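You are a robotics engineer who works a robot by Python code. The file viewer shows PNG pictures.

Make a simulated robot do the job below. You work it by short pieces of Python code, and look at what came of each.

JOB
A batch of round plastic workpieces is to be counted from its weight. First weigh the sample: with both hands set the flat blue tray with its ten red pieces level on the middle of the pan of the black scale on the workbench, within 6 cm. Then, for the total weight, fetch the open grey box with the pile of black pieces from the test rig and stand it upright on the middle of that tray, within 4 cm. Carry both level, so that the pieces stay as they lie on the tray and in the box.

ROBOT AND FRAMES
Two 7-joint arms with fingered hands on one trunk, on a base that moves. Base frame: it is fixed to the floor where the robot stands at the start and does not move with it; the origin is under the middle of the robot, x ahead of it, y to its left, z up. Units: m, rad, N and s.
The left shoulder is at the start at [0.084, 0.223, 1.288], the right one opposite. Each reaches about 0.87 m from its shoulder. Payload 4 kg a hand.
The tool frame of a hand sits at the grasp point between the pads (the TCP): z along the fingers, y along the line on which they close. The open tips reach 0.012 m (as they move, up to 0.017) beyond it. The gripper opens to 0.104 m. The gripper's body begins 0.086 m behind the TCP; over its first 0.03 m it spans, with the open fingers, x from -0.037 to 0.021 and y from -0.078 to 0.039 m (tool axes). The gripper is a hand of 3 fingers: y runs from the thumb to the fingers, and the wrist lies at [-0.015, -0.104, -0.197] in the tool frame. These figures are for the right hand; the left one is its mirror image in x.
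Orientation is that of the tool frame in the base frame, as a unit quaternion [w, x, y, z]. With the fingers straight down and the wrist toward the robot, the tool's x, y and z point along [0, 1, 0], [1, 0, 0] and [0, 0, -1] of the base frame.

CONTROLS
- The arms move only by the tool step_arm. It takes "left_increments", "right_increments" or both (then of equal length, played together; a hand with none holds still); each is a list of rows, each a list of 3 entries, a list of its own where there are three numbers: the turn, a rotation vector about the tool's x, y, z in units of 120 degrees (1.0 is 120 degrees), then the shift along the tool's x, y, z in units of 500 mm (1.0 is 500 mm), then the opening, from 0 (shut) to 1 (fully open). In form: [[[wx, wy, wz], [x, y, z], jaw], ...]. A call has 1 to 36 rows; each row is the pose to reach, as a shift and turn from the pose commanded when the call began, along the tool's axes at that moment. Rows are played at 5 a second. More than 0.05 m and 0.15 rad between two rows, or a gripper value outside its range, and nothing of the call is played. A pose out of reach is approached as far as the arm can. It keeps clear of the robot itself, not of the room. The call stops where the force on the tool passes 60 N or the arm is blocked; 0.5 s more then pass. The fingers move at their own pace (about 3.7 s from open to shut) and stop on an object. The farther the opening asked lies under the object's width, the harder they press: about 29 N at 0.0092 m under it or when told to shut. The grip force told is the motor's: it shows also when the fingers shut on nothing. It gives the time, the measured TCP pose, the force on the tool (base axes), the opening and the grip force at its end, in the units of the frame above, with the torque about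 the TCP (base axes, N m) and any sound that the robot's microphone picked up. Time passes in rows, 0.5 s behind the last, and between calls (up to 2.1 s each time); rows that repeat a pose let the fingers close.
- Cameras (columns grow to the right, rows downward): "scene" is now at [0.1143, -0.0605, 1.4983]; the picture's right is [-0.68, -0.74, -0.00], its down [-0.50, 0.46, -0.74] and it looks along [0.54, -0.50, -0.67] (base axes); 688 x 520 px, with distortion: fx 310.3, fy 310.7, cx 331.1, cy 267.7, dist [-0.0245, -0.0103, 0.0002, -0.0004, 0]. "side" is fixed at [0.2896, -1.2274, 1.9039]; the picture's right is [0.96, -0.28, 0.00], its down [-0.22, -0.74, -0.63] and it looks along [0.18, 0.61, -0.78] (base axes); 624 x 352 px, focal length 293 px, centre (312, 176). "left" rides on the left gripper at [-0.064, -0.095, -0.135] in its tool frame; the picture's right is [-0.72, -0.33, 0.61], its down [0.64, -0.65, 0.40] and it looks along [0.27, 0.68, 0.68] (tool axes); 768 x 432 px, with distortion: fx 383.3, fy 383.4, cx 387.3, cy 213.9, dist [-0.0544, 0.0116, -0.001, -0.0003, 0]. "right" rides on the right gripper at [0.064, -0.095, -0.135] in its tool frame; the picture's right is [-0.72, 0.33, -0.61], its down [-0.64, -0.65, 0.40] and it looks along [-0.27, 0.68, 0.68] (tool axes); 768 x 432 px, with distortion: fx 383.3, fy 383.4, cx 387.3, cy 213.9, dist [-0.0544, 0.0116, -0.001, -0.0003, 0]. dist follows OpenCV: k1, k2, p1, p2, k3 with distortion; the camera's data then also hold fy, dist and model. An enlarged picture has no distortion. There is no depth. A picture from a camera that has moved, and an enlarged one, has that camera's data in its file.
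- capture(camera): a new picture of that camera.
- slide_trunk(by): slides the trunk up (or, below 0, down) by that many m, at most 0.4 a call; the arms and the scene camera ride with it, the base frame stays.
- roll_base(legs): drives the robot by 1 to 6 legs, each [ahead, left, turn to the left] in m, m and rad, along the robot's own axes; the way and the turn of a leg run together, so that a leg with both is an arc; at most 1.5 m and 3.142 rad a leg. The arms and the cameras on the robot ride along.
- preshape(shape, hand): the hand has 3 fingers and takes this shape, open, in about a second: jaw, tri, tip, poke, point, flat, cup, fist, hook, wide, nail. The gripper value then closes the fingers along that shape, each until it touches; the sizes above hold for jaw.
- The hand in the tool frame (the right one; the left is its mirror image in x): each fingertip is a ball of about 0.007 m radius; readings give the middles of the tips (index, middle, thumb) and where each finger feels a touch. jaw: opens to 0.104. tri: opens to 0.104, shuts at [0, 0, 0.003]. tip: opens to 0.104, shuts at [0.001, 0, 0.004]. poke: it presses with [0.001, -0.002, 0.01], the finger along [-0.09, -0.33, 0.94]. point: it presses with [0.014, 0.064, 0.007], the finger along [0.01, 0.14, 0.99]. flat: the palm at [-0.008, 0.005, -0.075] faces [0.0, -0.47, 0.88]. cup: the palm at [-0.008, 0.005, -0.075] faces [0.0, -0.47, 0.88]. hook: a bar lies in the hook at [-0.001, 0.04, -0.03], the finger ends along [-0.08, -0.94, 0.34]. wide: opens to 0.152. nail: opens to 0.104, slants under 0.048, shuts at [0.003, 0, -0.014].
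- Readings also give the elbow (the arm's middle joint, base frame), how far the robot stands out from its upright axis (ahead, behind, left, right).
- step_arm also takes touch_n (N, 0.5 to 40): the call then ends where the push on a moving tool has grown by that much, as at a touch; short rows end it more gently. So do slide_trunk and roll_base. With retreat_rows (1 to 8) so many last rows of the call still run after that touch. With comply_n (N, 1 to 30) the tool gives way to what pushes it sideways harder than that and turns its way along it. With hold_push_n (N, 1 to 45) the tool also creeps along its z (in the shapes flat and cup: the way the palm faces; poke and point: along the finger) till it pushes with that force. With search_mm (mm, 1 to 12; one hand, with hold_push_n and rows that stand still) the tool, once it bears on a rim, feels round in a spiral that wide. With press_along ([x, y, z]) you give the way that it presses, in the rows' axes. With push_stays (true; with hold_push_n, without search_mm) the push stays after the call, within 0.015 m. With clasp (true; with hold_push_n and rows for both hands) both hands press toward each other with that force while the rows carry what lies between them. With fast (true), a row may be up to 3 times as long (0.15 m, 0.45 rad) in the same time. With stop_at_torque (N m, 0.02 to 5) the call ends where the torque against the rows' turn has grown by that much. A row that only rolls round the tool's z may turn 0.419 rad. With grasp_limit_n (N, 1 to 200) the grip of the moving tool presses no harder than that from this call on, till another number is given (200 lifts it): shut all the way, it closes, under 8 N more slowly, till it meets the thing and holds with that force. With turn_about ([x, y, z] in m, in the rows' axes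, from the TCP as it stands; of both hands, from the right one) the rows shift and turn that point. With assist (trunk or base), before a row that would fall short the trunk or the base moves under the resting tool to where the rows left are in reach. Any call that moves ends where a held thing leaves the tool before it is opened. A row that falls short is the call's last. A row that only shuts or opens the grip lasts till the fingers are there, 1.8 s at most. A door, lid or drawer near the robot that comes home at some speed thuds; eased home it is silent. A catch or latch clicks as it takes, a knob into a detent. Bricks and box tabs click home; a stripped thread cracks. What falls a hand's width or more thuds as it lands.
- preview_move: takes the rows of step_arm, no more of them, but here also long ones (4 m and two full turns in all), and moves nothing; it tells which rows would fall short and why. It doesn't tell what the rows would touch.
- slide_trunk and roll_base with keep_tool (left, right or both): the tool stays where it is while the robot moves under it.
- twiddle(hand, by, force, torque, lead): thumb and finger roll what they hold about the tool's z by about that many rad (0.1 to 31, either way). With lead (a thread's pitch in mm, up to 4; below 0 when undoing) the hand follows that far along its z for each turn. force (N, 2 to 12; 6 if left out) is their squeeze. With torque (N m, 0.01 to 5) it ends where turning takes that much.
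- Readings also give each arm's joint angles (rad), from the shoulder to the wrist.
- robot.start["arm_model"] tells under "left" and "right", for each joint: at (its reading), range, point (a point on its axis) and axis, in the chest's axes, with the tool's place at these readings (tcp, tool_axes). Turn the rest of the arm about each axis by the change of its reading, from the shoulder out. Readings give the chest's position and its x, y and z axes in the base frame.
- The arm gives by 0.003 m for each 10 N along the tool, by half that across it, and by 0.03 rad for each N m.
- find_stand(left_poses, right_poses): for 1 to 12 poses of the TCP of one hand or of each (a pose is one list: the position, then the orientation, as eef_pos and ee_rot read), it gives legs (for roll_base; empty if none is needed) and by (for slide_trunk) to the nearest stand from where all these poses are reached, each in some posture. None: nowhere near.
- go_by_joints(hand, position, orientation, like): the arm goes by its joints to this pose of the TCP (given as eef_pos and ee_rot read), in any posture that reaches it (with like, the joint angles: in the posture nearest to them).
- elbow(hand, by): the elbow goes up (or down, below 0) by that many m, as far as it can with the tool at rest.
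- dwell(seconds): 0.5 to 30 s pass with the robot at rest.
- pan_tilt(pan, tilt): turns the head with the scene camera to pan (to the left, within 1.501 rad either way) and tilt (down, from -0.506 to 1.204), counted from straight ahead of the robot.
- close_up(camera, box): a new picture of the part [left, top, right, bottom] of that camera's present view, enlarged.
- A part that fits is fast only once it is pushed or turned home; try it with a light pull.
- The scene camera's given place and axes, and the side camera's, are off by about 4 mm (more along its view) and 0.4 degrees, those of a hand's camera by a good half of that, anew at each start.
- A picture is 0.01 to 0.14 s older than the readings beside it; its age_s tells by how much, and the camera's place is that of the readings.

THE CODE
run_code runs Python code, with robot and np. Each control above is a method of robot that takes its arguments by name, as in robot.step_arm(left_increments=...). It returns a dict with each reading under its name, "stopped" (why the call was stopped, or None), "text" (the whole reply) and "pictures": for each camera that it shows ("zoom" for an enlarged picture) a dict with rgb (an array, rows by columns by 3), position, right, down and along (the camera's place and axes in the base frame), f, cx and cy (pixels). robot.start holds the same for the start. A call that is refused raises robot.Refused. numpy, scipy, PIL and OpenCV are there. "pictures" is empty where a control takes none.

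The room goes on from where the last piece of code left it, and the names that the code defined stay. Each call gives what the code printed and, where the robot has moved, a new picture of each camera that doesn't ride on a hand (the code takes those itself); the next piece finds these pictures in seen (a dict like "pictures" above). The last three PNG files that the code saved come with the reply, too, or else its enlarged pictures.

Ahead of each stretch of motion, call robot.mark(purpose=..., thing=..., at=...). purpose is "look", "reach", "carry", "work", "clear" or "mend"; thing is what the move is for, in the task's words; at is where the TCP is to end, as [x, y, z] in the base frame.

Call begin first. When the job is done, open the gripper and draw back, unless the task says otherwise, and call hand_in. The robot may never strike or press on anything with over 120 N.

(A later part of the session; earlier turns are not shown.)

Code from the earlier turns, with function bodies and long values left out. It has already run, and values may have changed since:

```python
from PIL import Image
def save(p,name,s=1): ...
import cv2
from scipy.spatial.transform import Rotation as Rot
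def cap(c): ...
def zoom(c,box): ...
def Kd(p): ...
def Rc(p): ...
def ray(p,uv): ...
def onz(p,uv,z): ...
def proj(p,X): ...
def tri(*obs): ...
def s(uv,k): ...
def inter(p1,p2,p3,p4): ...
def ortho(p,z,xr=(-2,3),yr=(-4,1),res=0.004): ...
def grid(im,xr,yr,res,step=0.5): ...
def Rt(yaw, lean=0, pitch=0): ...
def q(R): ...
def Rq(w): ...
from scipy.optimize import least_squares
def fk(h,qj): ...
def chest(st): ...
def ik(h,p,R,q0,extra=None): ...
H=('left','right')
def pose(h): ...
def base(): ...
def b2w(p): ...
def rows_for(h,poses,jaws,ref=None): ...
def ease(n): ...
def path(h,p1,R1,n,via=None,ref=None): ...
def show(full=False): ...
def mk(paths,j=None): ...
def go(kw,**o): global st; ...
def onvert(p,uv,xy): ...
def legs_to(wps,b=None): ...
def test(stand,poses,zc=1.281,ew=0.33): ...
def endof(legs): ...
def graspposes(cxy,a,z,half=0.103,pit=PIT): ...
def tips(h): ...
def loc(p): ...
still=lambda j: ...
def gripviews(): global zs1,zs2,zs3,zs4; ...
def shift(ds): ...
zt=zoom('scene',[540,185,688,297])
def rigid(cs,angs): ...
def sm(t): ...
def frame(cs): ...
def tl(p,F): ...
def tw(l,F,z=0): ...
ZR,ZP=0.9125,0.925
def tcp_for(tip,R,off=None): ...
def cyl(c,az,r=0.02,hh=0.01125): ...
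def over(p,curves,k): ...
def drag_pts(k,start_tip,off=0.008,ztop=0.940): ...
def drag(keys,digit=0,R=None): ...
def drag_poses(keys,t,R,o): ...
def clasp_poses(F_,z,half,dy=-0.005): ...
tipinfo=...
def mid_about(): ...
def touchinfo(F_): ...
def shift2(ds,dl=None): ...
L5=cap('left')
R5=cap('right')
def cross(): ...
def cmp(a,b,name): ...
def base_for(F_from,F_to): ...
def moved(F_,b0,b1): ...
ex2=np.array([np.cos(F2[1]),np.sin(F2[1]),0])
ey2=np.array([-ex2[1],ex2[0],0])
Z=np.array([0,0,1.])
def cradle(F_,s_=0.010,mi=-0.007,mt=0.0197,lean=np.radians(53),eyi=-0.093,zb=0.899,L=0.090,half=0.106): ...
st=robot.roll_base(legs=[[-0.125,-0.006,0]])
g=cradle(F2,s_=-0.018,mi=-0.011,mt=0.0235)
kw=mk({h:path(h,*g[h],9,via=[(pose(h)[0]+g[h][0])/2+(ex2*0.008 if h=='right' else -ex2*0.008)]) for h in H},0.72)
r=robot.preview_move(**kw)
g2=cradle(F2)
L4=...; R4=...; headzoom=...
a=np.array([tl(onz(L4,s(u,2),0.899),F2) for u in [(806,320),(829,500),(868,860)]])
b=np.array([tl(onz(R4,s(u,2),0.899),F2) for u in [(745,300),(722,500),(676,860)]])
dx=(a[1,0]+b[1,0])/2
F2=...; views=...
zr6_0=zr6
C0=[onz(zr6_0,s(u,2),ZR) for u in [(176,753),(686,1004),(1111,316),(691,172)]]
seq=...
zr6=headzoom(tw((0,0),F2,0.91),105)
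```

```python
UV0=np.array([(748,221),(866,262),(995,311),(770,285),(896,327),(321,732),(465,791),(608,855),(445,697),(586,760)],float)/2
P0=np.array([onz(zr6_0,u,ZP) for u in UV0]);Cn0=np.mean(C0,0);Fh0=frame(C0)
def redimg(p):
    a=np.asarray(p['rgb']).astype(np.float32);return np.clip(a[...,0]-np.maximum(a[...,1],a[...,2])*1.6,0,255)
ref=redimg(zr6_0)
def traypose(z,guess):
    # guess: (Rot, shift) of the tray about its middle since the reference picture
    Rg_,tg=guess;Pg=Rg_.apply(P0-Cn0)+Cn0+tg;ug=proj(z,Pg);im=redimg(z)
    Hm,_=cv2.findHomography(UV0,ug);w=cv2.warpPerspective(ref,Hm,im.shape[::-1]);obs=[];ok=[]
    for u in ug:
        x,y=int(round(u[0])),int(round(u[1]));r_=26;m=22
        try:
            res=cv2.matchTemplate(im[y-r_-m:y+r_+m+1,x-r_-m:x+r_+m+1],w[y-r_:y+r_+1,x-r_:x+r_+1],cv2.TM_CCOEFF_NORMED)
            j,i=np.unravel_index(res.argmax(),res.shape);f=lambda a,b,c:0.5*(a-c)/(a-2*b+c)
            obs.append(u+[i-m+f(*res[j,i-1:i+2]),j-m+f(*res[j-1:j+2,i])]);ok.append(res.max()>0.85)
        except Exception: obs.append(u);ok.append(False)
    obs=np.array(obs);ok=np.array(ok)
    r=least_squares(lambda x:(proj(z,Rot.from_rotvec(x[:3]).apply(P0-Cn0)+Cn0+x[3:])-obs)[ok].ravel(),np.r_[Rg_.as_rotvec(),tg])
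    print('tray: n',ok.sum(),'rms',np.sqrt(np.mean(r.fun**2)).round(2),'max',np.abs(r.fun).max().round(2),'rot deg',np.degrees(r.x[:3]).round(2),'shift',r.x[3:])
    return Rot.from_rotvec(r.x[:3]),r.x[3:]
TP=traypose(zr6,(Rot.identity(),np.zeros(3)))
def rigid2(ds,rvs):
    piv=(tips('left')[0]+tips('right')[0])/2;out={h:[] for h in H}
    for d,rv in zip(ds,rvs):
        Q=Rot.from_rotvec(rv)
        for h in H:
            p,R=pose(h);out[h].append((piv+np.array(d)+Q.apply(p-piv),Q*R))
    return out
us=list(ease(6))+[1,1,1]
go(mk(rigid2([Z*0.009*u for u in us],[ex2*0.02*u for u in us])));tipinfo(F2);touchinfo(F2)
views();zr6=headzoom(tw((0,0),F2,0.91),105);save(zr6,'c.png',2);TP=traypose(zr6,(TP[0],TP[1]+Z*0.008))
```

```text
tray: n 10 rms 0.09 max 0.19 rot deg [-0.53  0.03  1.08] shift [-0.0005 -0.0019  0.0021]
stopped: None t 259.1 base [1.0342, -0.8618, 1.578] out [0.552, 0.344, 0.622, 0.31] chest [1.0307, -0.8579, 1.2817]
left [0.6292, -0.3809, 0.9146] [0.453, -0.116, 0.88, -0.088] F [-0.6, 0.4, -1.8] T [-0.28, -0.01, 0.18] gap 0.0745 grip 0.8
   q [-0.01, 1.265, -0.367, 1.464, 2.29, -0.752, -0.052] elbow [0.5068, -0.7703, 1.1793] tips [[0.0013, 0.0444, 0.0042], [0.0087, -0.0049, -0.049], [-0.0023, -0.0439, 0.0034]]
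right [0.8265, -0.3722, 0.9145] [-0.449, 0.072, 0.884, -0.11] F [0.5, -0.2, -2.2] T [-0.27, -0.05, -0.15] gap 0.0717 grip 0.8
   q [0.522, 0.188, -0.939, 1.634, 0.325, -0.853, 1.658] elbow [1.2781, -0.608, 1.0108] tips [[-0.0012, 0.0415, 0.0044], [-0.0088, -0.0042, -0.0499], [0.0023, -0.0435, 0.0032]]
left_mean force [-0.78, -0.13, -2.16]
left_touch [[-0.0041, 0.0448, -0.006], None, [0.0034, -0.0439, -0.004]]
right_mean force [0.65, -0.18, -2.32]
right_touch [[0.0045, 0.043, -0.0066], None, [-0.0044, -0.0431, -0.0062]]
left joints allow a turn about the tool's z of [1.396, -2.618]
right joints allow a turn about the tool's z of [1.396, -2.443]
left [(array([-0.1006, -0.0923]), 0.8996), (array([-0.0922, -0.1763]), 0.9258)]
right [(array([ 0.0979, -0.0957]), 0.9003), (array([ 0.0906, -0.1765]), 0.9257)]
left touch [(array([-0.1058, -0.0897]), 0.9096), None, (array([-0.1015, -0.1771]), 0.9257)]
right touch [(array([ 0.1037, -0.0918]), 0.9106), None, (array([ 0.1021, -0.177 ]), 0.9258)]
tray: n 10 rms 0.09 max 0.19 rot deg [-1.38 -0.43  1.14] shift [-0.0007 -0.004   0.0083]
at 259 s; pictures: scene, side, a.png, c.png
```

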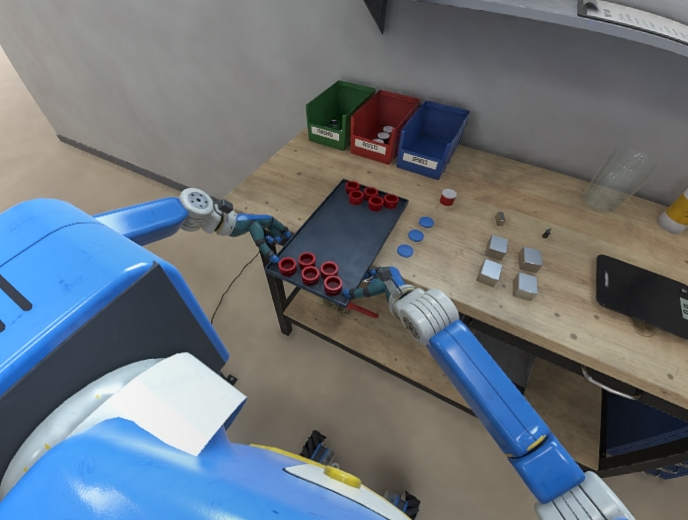

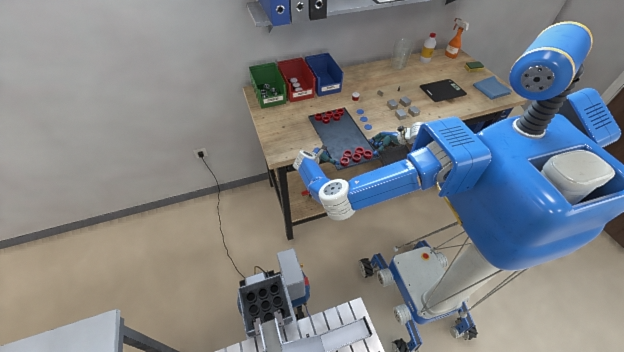

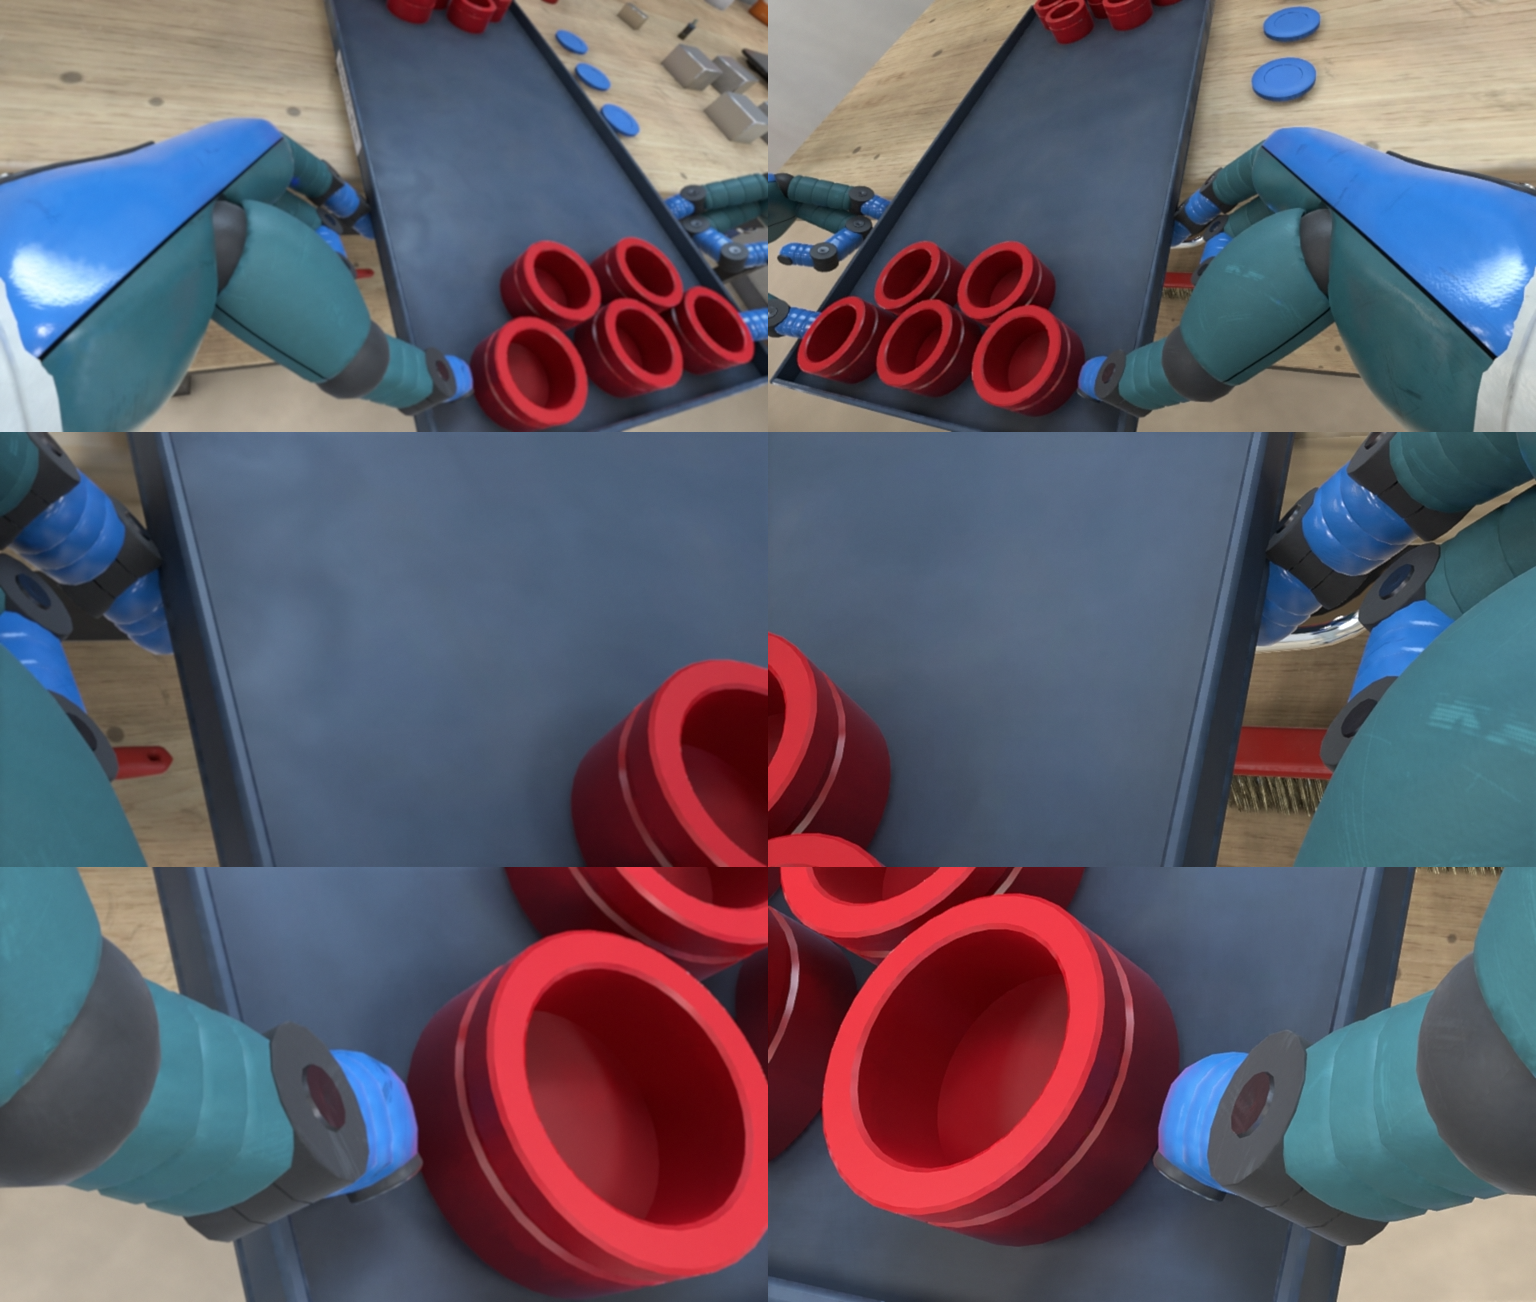

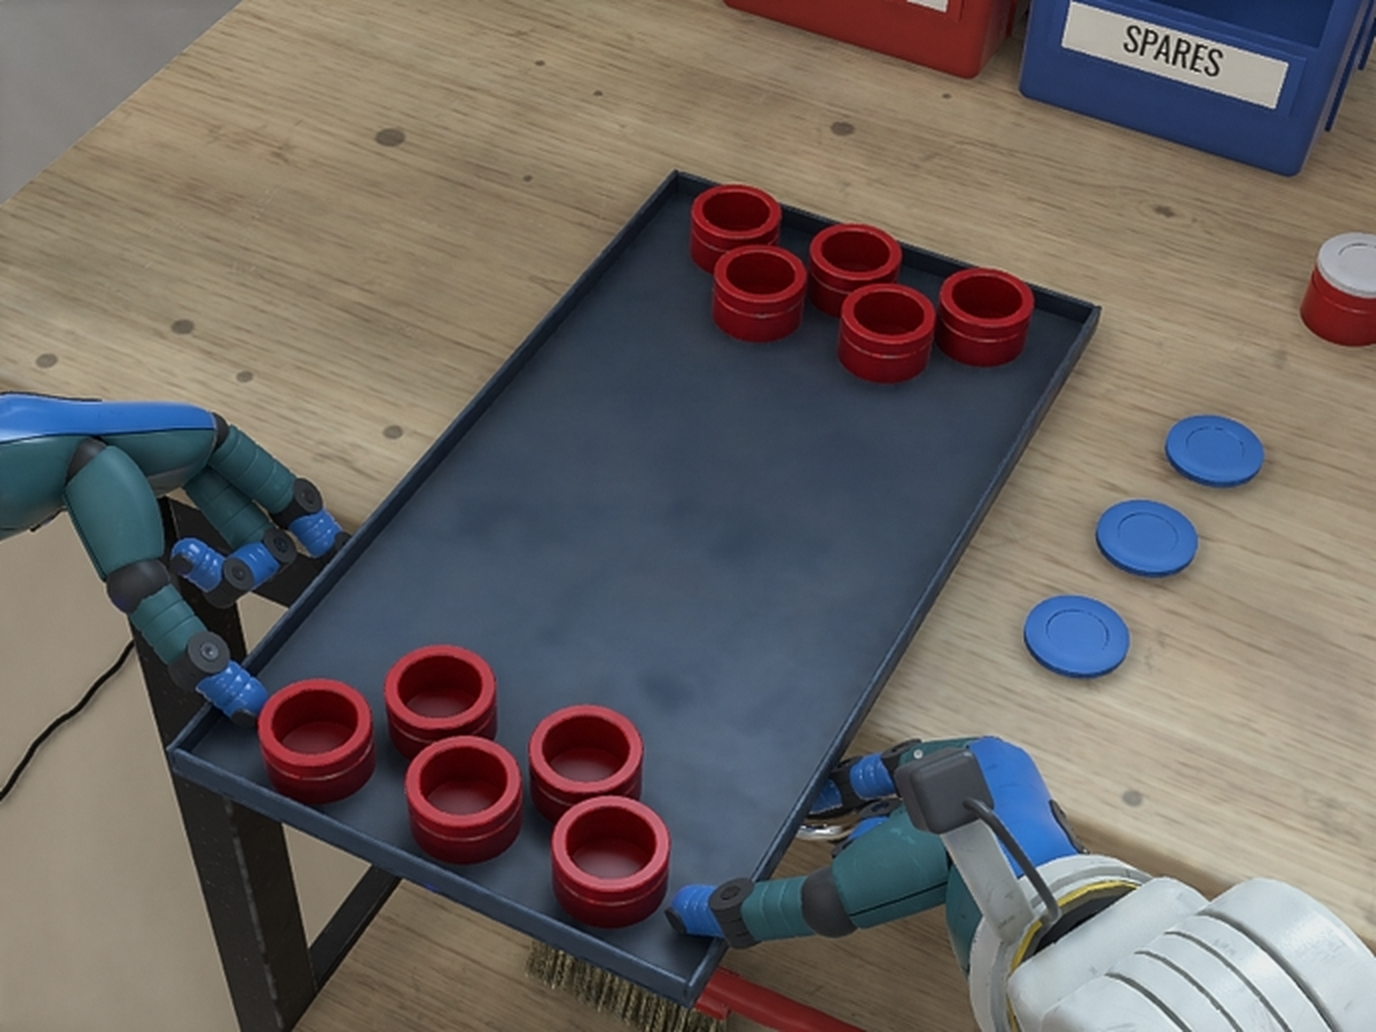

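```python
us=list(ease(5))
st=robot.step_arm(**mk(rigid2([Z*0.0*u for u in us],[ex2*0.026*u+ey2*0.005*u for u in us])))
zr6=headzoom(tw((0,0),F2,0.91),105);TP=traypose(zr6,TP);print(st['time'],st['left_touch'],st['right_touch'])
st=robot.dwell(seconds=4);show();tipinfo(F2);touchinfo(F2)
views();zr6=headzoom(tw((0,0),F2,0.91),105);TP=traypose(zr6,TP)
```

```text
tray: n 10 rms 0.07 max 0.16 rot deg [-0.12  0.18  1.52] shift [-0.0012 -0.004   0.0103]
260.6 [[-0.0039, 0.0453, -0.0056], None, [0.0044, -0.0436, -0.0038]] [[0.0052, 0.0442, -0.006], None, [-0.0035, -0.0434, -0.0068]]
stopped: None t 264.6 base [1.0342, -0.8618, 1.578] out [0.552, 0.345, 0.62, 0.311] chest [1.0307, -0.858, 1.2817]
left [0.631, -0.3807, 0.9156] [0.452, -0.112, 0.882, -0.075] F [-1.5, 0.6, -2.7] T [-0.26, -0.02, 0.23] gap 0.0745 grip 0.5
   q [-0.033, 1.257, -0.346, 1.477, 2.295, -0.737, -0.079] elbow [0.5066, -0.7747, 1.1763] tips [[0.0013, 0.0444, 0.0042], [0.0087, -0.0049, -0.049], [-0.003, -0.0445, 0.0046]]
right [0.8276, -0.3733, 0.9149] [-0.451, 0.066, 0.884, -0.101] F [1.9, 0.3, -2.0] T [-0.27, 0.02, -0.12] gap 0.0721 grip 0.7
   q [0.51, 0.188, -0.942, 1.635, 0.297, -0.833, 1.658] elbow [1.2772, -0.6112, 1.0151] tips [[-0.0011, 0.0432, 0.0044], [-0.0086, -0.0043, -0.049], [0.0023, -0.0435, 0.0032]]
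left_mean force [-1.82, 0.23, -2.14]
left_touch [[-0.0043, 0.0449, -0.0063], None, [0.0033, -0.044, -0.0036]]
right_mean force [1.78, -0.34, -2.11]
right_touch [[0.006, 0.0436, -0.0059], None, [-0.0043, -0.0434, -0.0071]]
left [(array([-0.099 , -0.0918]), 0.9018), (array([-0.0887, -0.177 ]), 0.9257)]
right [(array([ 0.0989, -0.0949]), 0.9012), (array([ 0.0918, -0.1779]), 0.9252)]
left touch [(array([-0.1044, -0.0893]), 0.9121), None, (array([-0.0991, -0.1774]), 0.9254)]
right touch [(array([ 0.1033, -0.092 ]), 0.9126), None, (array([ 0.104 , -0.1786]), 0.9259)]
tray: n 10 rms 0.05 max 0.1 rot deg [-0.15 -0.06  1.42] shift [-0.0008 -0.0042  0.0105]
at 265 s; pictures: scene, side, a.png
```

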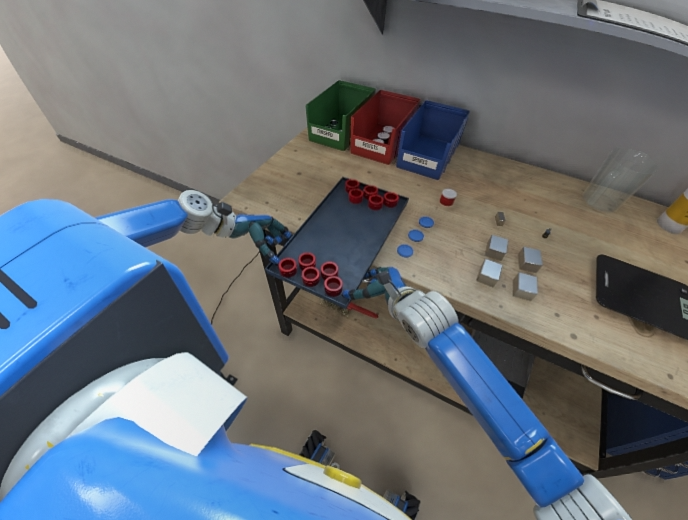

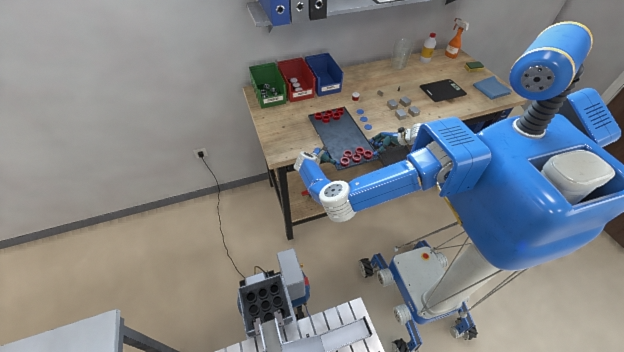

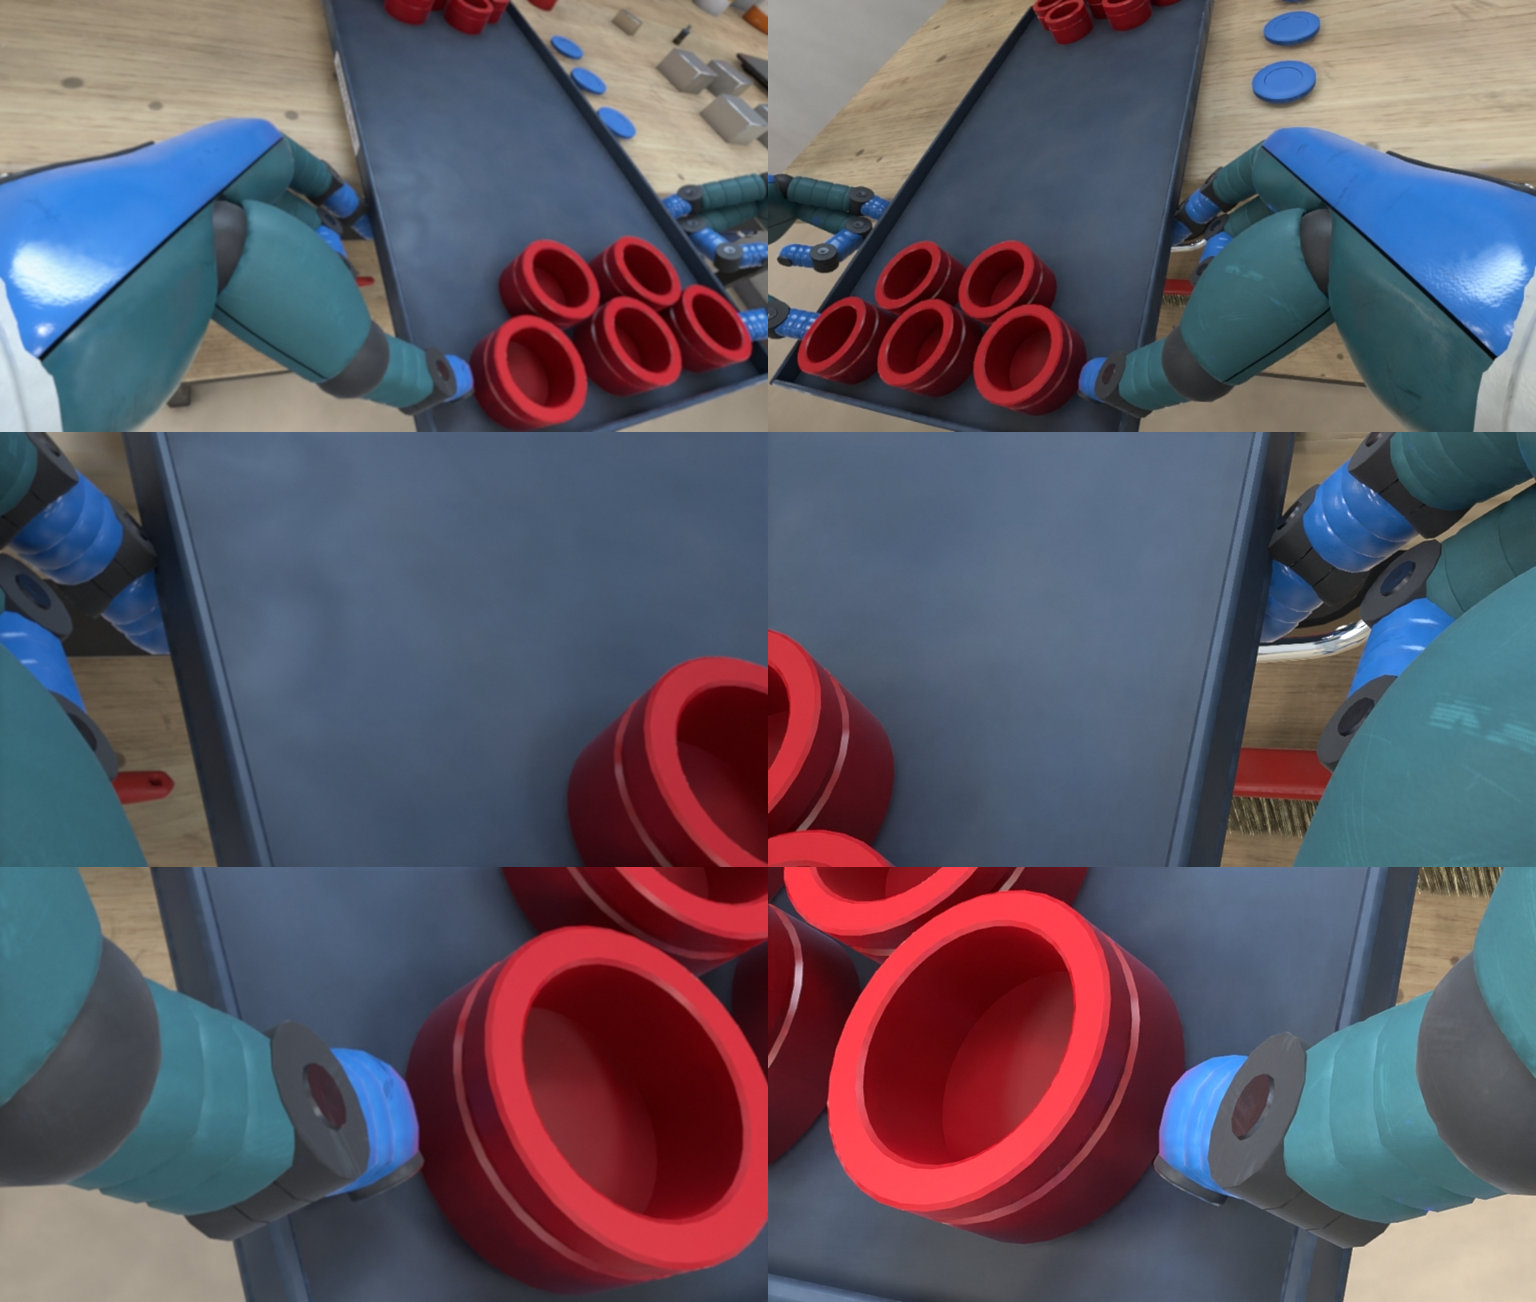

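```python
go(mk(shift([Z*0.062*u for u in ease(12)])));tipinfo(F2);touchinfo(F2)
zr6=headzoom(tw((0,0),F2,0.98),110);TP=traypose(zr6,(TP[0],TP[1]+Z*0.062));views()
```

```text
stopped: None t 268.1 base [1.0342, -0.8618, 1.578] out [0.551, 0.345, 0.622, 0.311] chest [1.0319, -0.8587, 1.284]
left [0.6305, -0.382, 0.9778] [0.453, -0.109, 0.882, -0.073] F [-0.5, 0.6, -1.7] T [-0.28, -0.01, 0.21] gap 0.0745 grip 0.7
   q [-0.093, 1.408, -0.278, 1.602, 2.379, -0.712, -0.016] elbow [0.4932, -0.785, 1.2232] tips [[0.0013, 0.0444, 0.0042], [0.0087, -0.0049, -0.049], [-0.003, -0.0445, 0.0046]]
right [0.8288, -0.3735, 0.977] [-0.454, 0.064, 0.884, -0.097] F [1.0, -0.4, -2.3] T [-0.25, -0.01, -0.18] gap 0.0722 grip 1.1
   q [0.572, 0.208, -0.904, 1.773, 0.335, -0.984, 1.691] elbow [1.2815, -0.591, 1.0306] tips [[-0.0011, 0.0432, 0.0044], [-0.0086, -0.0043, -0.049], [0.0023, -0.0435, 0.0032]]
left_touch [[-0.0047, 0.045, -0.0065], None, [0.0027, -0.0436, -0.0038]]
right_touch [[0.0044, 0.0439, -0.0063], None, [-0.0032, -0.0431, -0.0052]]
left joints allow a turn about the tool's z of [1.571, -2.618]
right joints allow a turn about the tool's z of [1.396, -6.109]
left [(array([-0.0994, -0.093 ]), 0.9643), (array([-0.0894, -0.1783]), 0.9876)]
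right [(array([ 0.1001, -0.095 ]), 0.9637), (array([ 0.093 , -0.1783]), 0.987)]
left touch [(array([-0.1047, -0.0903]), 0.975), None, (array([-0.0996, -0.1782]), 0.9878)]
right touch [(array([ 0.1057, -0.0923]), 0.974), None, (array([ 0.103 , -0.1785]), 0.9873)]
tray: n 10 rms 0.1 max 0.21 rot deg [0.33 0.02 1.42] shift [-0.0002 -0.0051  0.0734]
at 268 s; pictures: scene, side, a.png
```

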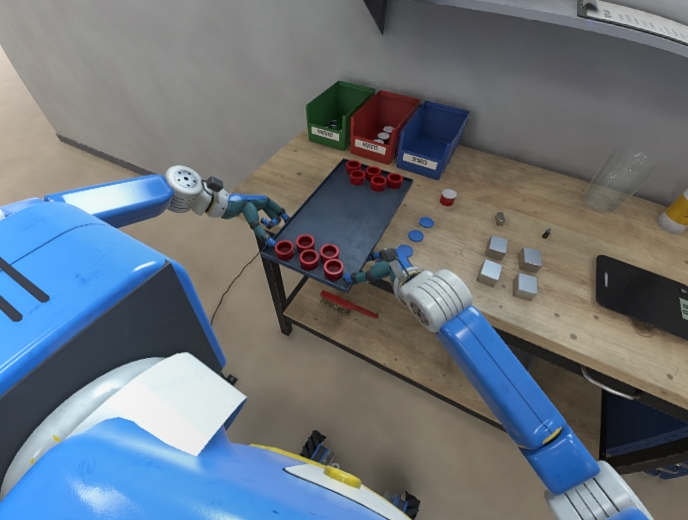

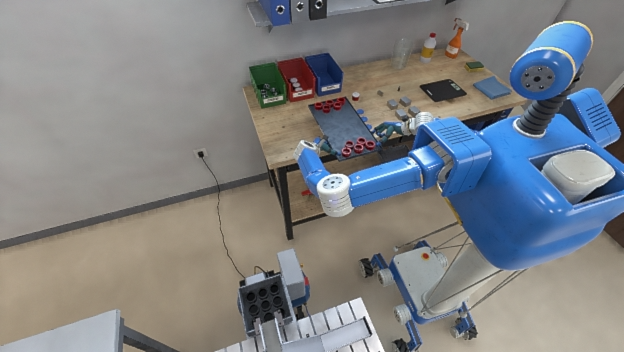

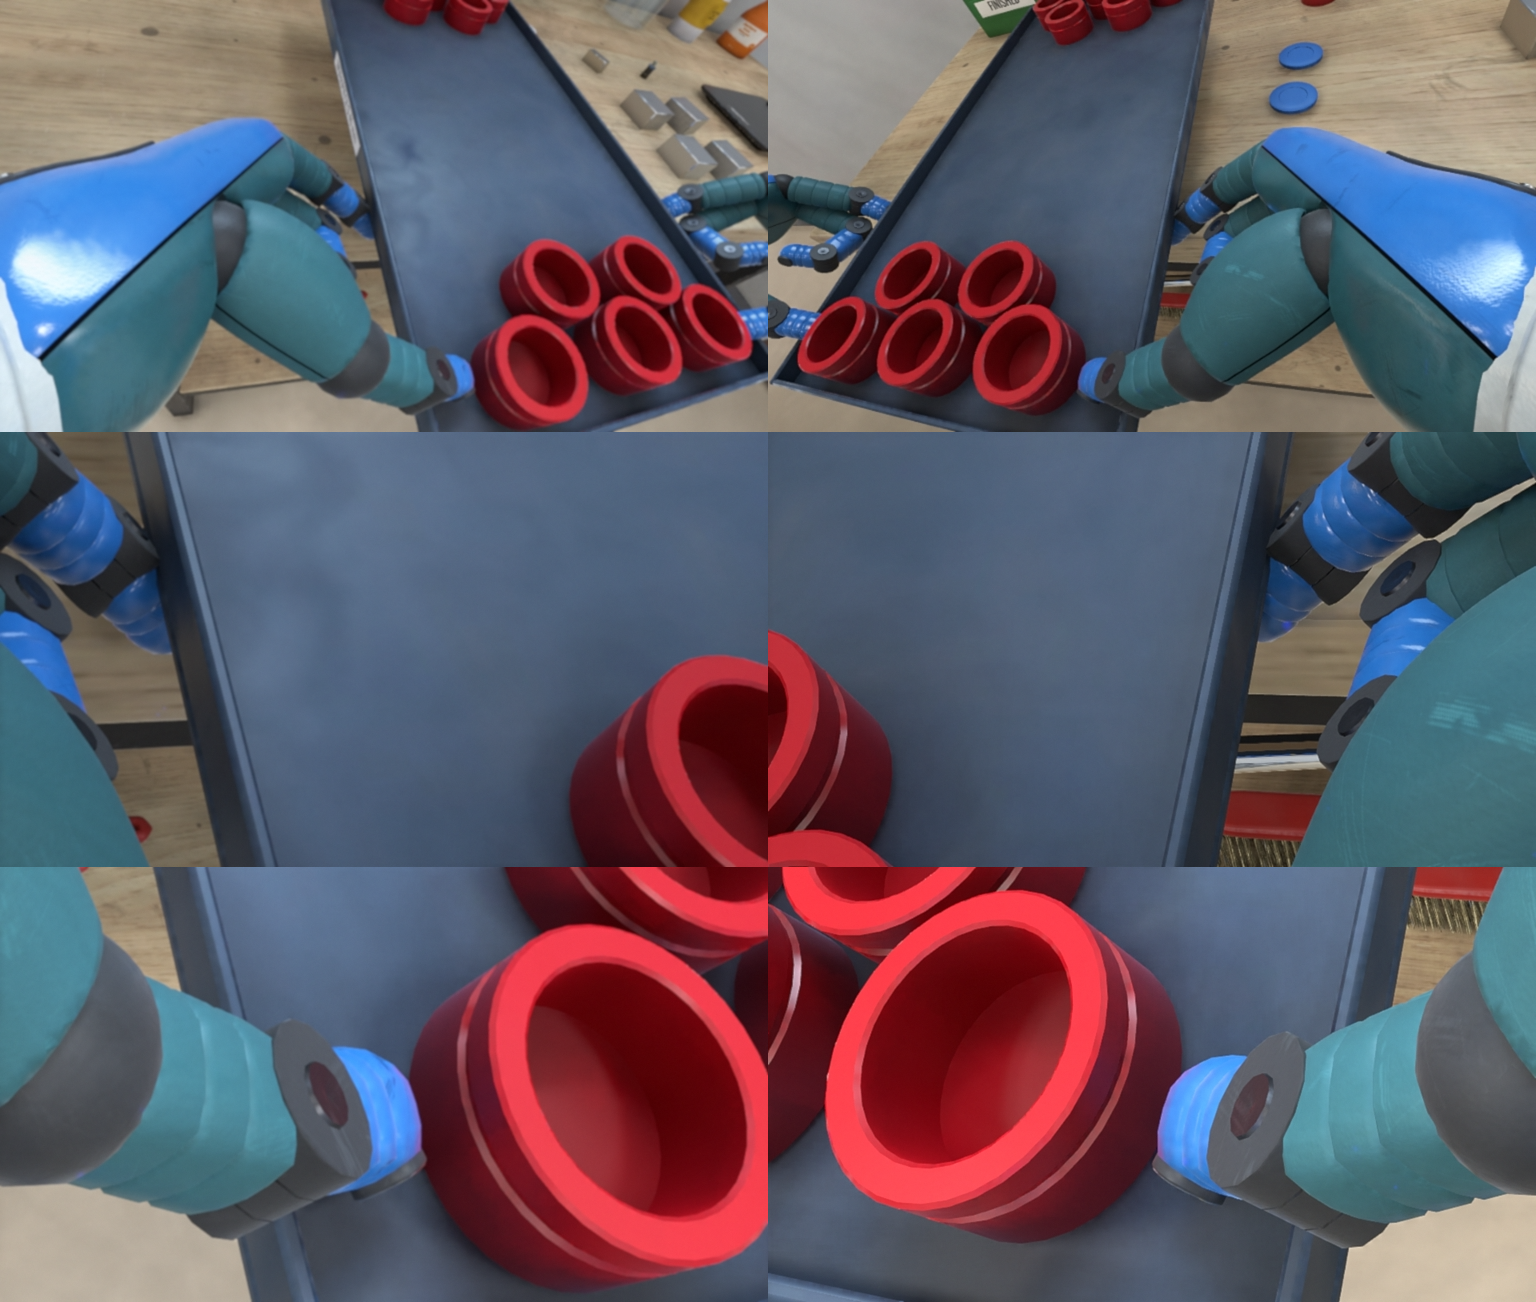

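```python
F3=(F2[0]+TP[1][:2],F2[1]+TP[0].as_rotvec()[2]);FS=(np.array([1.372,-0.064]),0.052)
b0=base();bt=base_for(F3,FS);print(bt)
st=robot.roll_base(legs=legs_to([bt]),touch_n=12);show()
F4=moved(F3,b0,base());print(F4);tipinfo(F4)
g_=(Rot.from_euler('z',F4[1]-F3[1])*TP[0],TP[1]+np.r_[F4[0]-F3[0],0])
zr6=headzoom(tw((0.02,0),F4,0.97),115);TP=traypose(zr6,g_);views();save(zr6,'c.png',2);save(R5,'b.png',2)
```

```text
[np.float64(1.6716275603659523), np.float64(-0.6847695878925786), np.float64(1.5581930277284586)]
stopped: None t 281.7 base [1.6674, -0.6824, 1.564] out [0.55, 0.348, 0.621, 0.311] chest [1.6626, -0.6789, 1.2845]
left [1.2675, -0.1981, 0.9772] [0.452, -0.103, 0.883, -0.075] F [0.7, 0.7, -1.9] T [-0.25, 0.0, 0.18] gap 0.0745 grip 0.9
   q [-0.094, 1.408, -0.276, 1.602, 2.381, -0.714, -0.016] elbow [1.1281, -0.5964, 1.2224] tips [[0.0013, 0.0444, 0.0042], [0.0087, -0.0049, -0.049], [-0.003, -0.0445, 0.0046]]
right [1.468, -0.1924, 0.9775] [-0.454, 0.069, 0.883, -0.094] F [0.2, 0.0, -2.7] T [-0.26, -0.07, -0.13] gap 0.0722 grip 1.0
   q [0.571, 0.208, -0.904, 1.775, 0.335, -0.984, 1.691] elbow [1.9135, -0.4145, 1.028] tips [[-0.0011, 0.0432, 0.0044], [-0.0086, -0.0043, -0.049], [0.0023, -0.0435, 0.0032]]
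left_touch [[-0.0044, 0.0448, -0.006], None, [0.0031, -0.0443, -0.0033]]
right_touch [[0.0046, 0.0433, -0.0054], None, [-0.0045, -0.0429, -0.006]]
(array([ 1.3642, -0.0634]), np.float64(0.057806972271541496))
left [(array([-0.1042, -0.0864]), 0.9637), (array([-0.0962, -0.1719]), 0.9869)]
right [(array([ 0.0972, -0.0935]), 0.9642), (array([ 0.0882, -0.1766]), 0.9874)]
tray: n 6 rms 0.1 max 0.23 rot deg [ 0.33 -0.09  0.66] shift [0.6397 0.1777 0.0743]
at 282 s; pictures: scene, side, a.png, c.png, b.png
```

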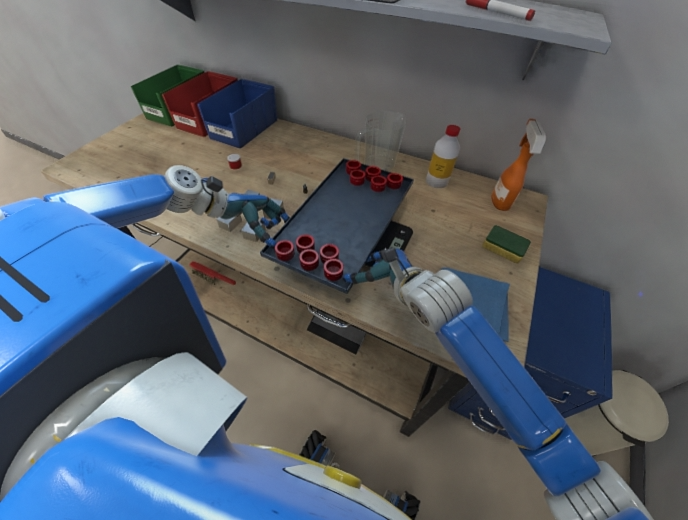

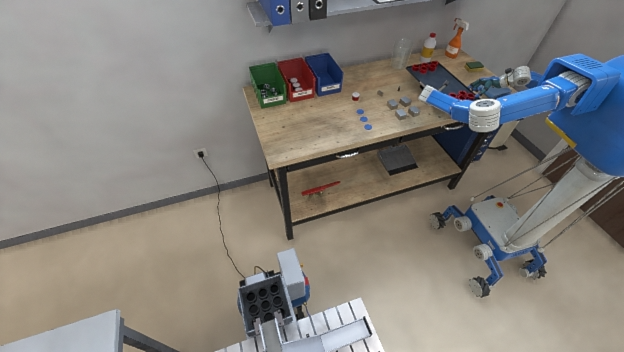

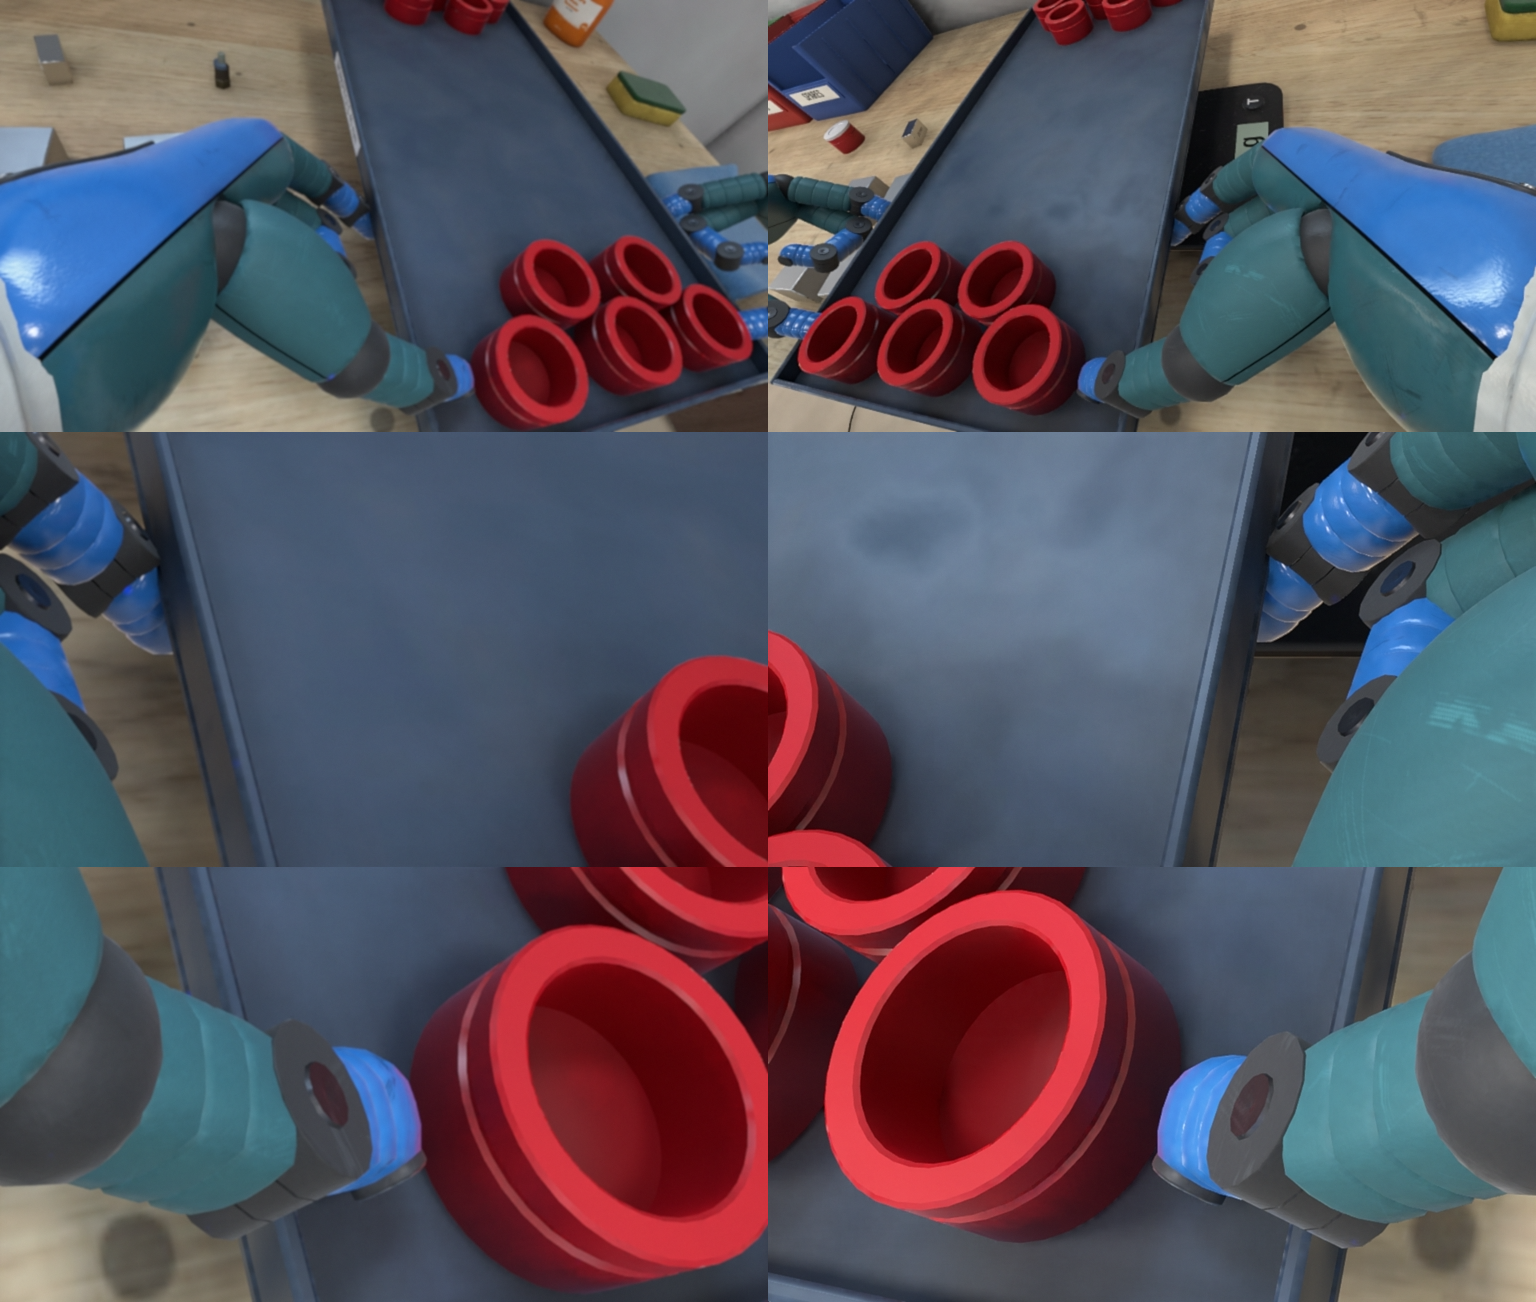

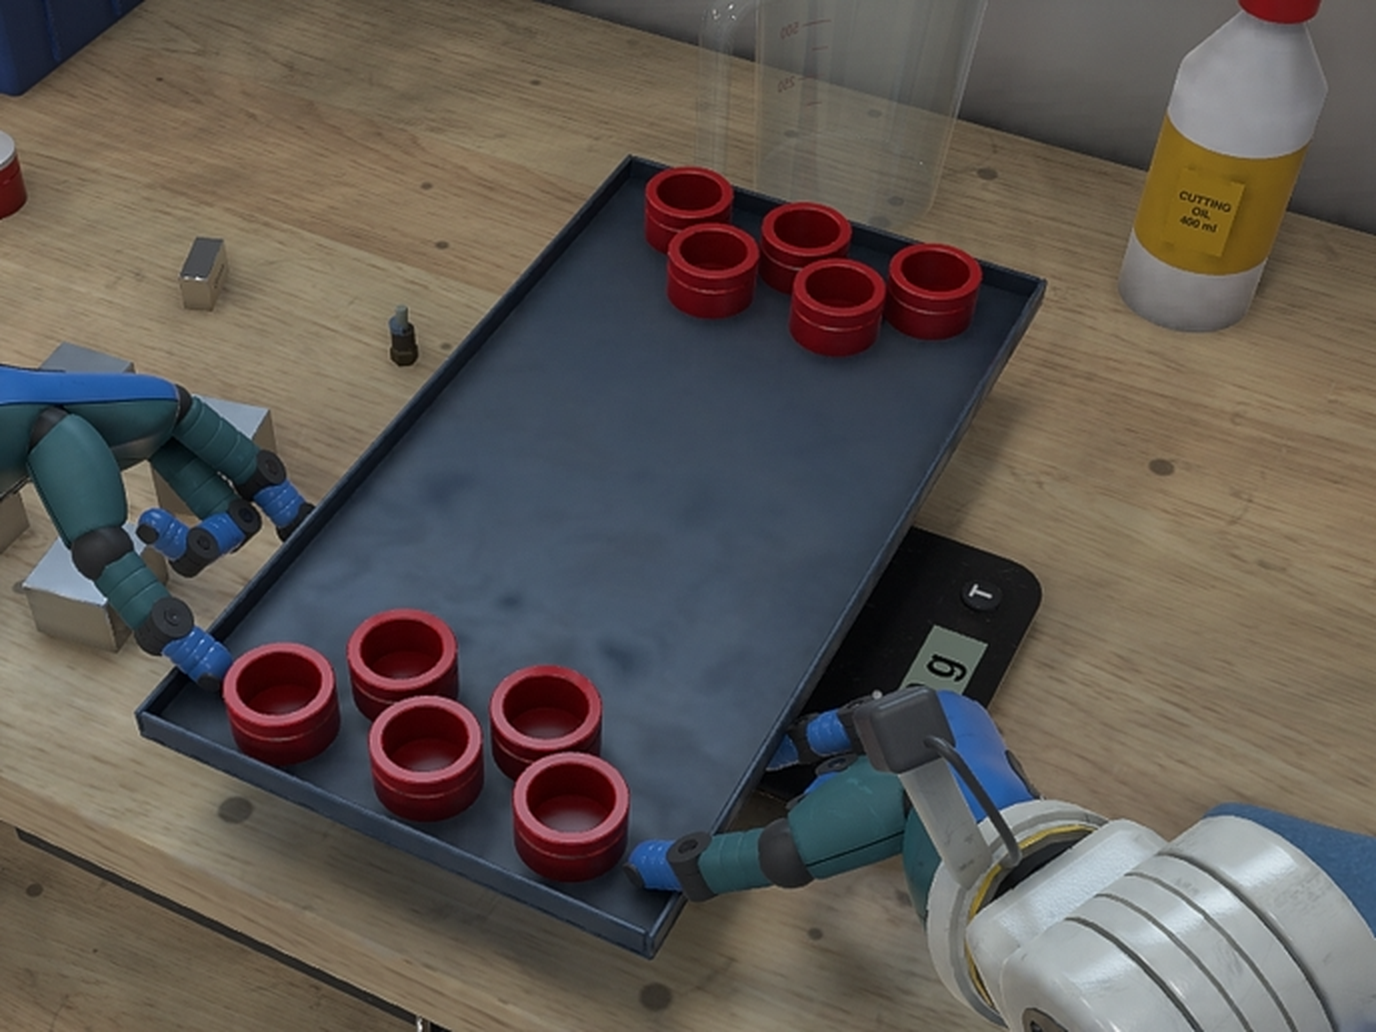

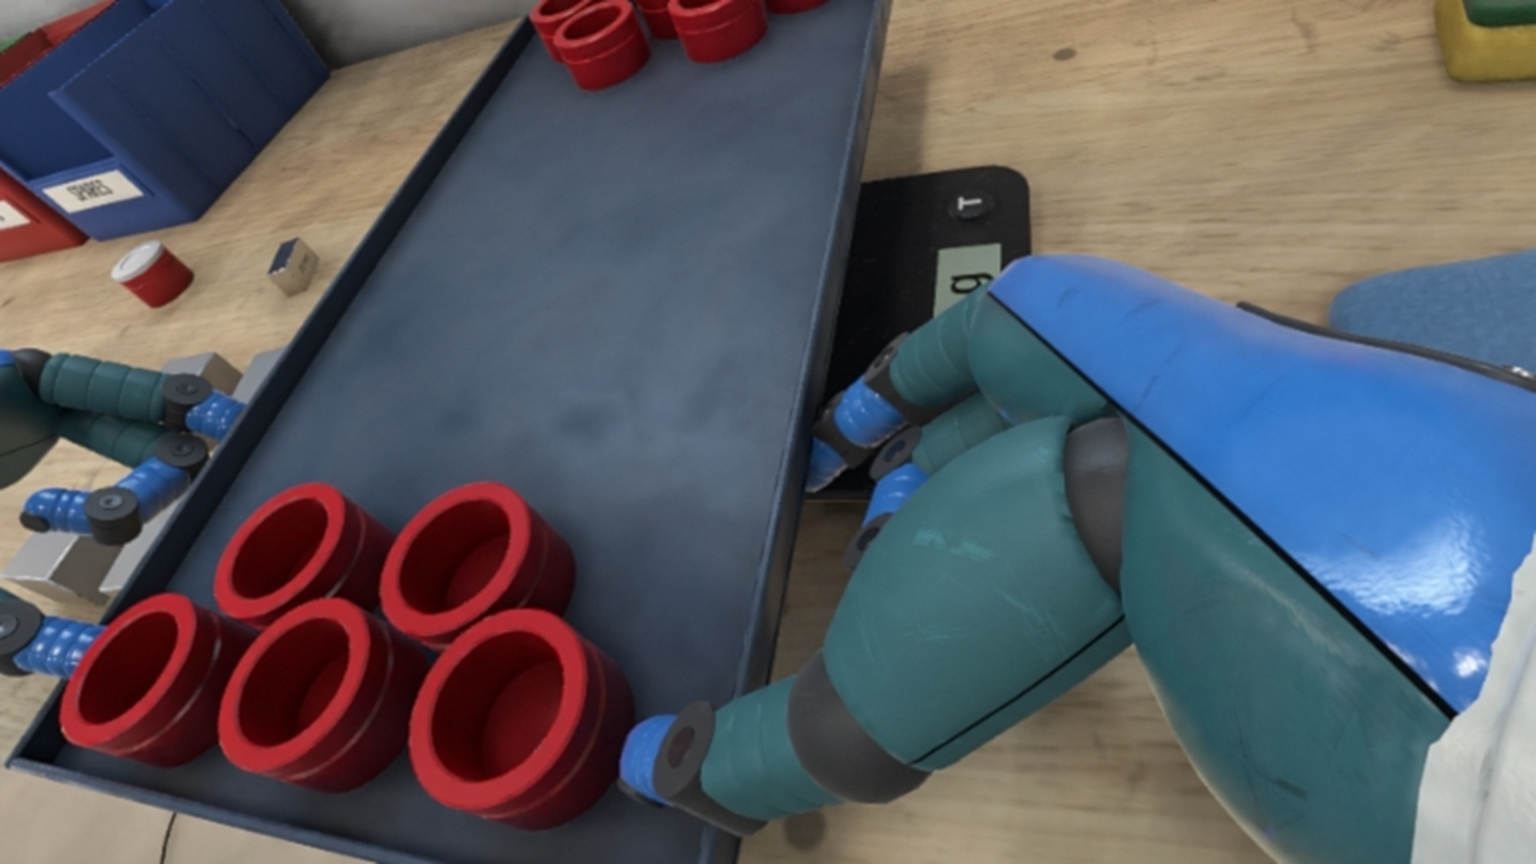

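```python
ZS=0.9215;zt_=ZR+TP[1][2]
Fh=frame([onz(zr6,s(u,2),zt_+d_) for u,d_ in [((135,713),-.001),((653,937),-.001),((1047,280),.001),((629,155),.001)]]);print(Fh)
print('head: T',tl(onz(zr6,s((981,592),2),ZS+0.003),Fh),'T edge',tl(onz(zr6,s((961,592),2),ZS+0.002),Fh),'disp',tl(onz(zr6,s((934,625),2),ZS),Fh),'far edge',tl(onz(zr6,s((920,528),2),ZS),Fh),'right edge',tl(onz(zr6,s((1010,668),2),ZS),Fh))
ra=onz(R5,s((876,100),2),0.899+TP[1][2]);rb=onz(R5,s((738,860),2),0.899+TP[1][2]-.001);an=np.arctan2(ra[1]-rb[1],ra[0]-rb[0])-np.pi/2
print('right cam: tray side',tl(ra,F4),tl(rb,F4),'T',tl(onz(R5,s((969,204),2),ZS+0.003),F4),'T edge',tl(onz(R5,s((949,208),2),ZS+0.002),F4),'near edge',tl(onz(R5,s((830,496),2),ZS),F4),'far edge',tl(onz(R5,s((880,181),2),ZS),F4),'right edge',tl(onz(R5,s((1030,225),2),ZS),F4))
print('handle',tri((zr6,s((722,12),2)),(zt,s((503,402),1.5))))
print('cube',tl(onz(zr6,s((270,410),2),0.93),Fh),tl(onz(zr6,s((106,605),2),0.93),Fh),'cloth',tl(onz(R5,s((1333,305),2),0.91),F4))
```

```text
(array([ 1.3601, -0.0625]), np.float64(0.054618717030234576))
head: T [0.1342 0.0653] T edge [0.1264 0.0623] disp [0.1228 0.0403] far edge [0.096  0.0936] right edge [0.1596 0.0319]
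right cam: tray side [0.1045 0.0574] [ 0.1034 -0.1919] T [0.1333 0.0529] T edge [0.1252 0.0532] near edge [ 0.0933 -0.0812] far edge [0.0938 0.0801] right edge [0.1564 0.0398]
handle (array([1.254 , 0.2024, 1.0283]), [0.0009323569687658224, 0.0009323569687655944])
cube [-0.1977  0.0168] [-0.1888 -0.1216] cloth [ 0.2517 -0.002 ]
at 282 s; pictures: none, as the robot has not moved
```

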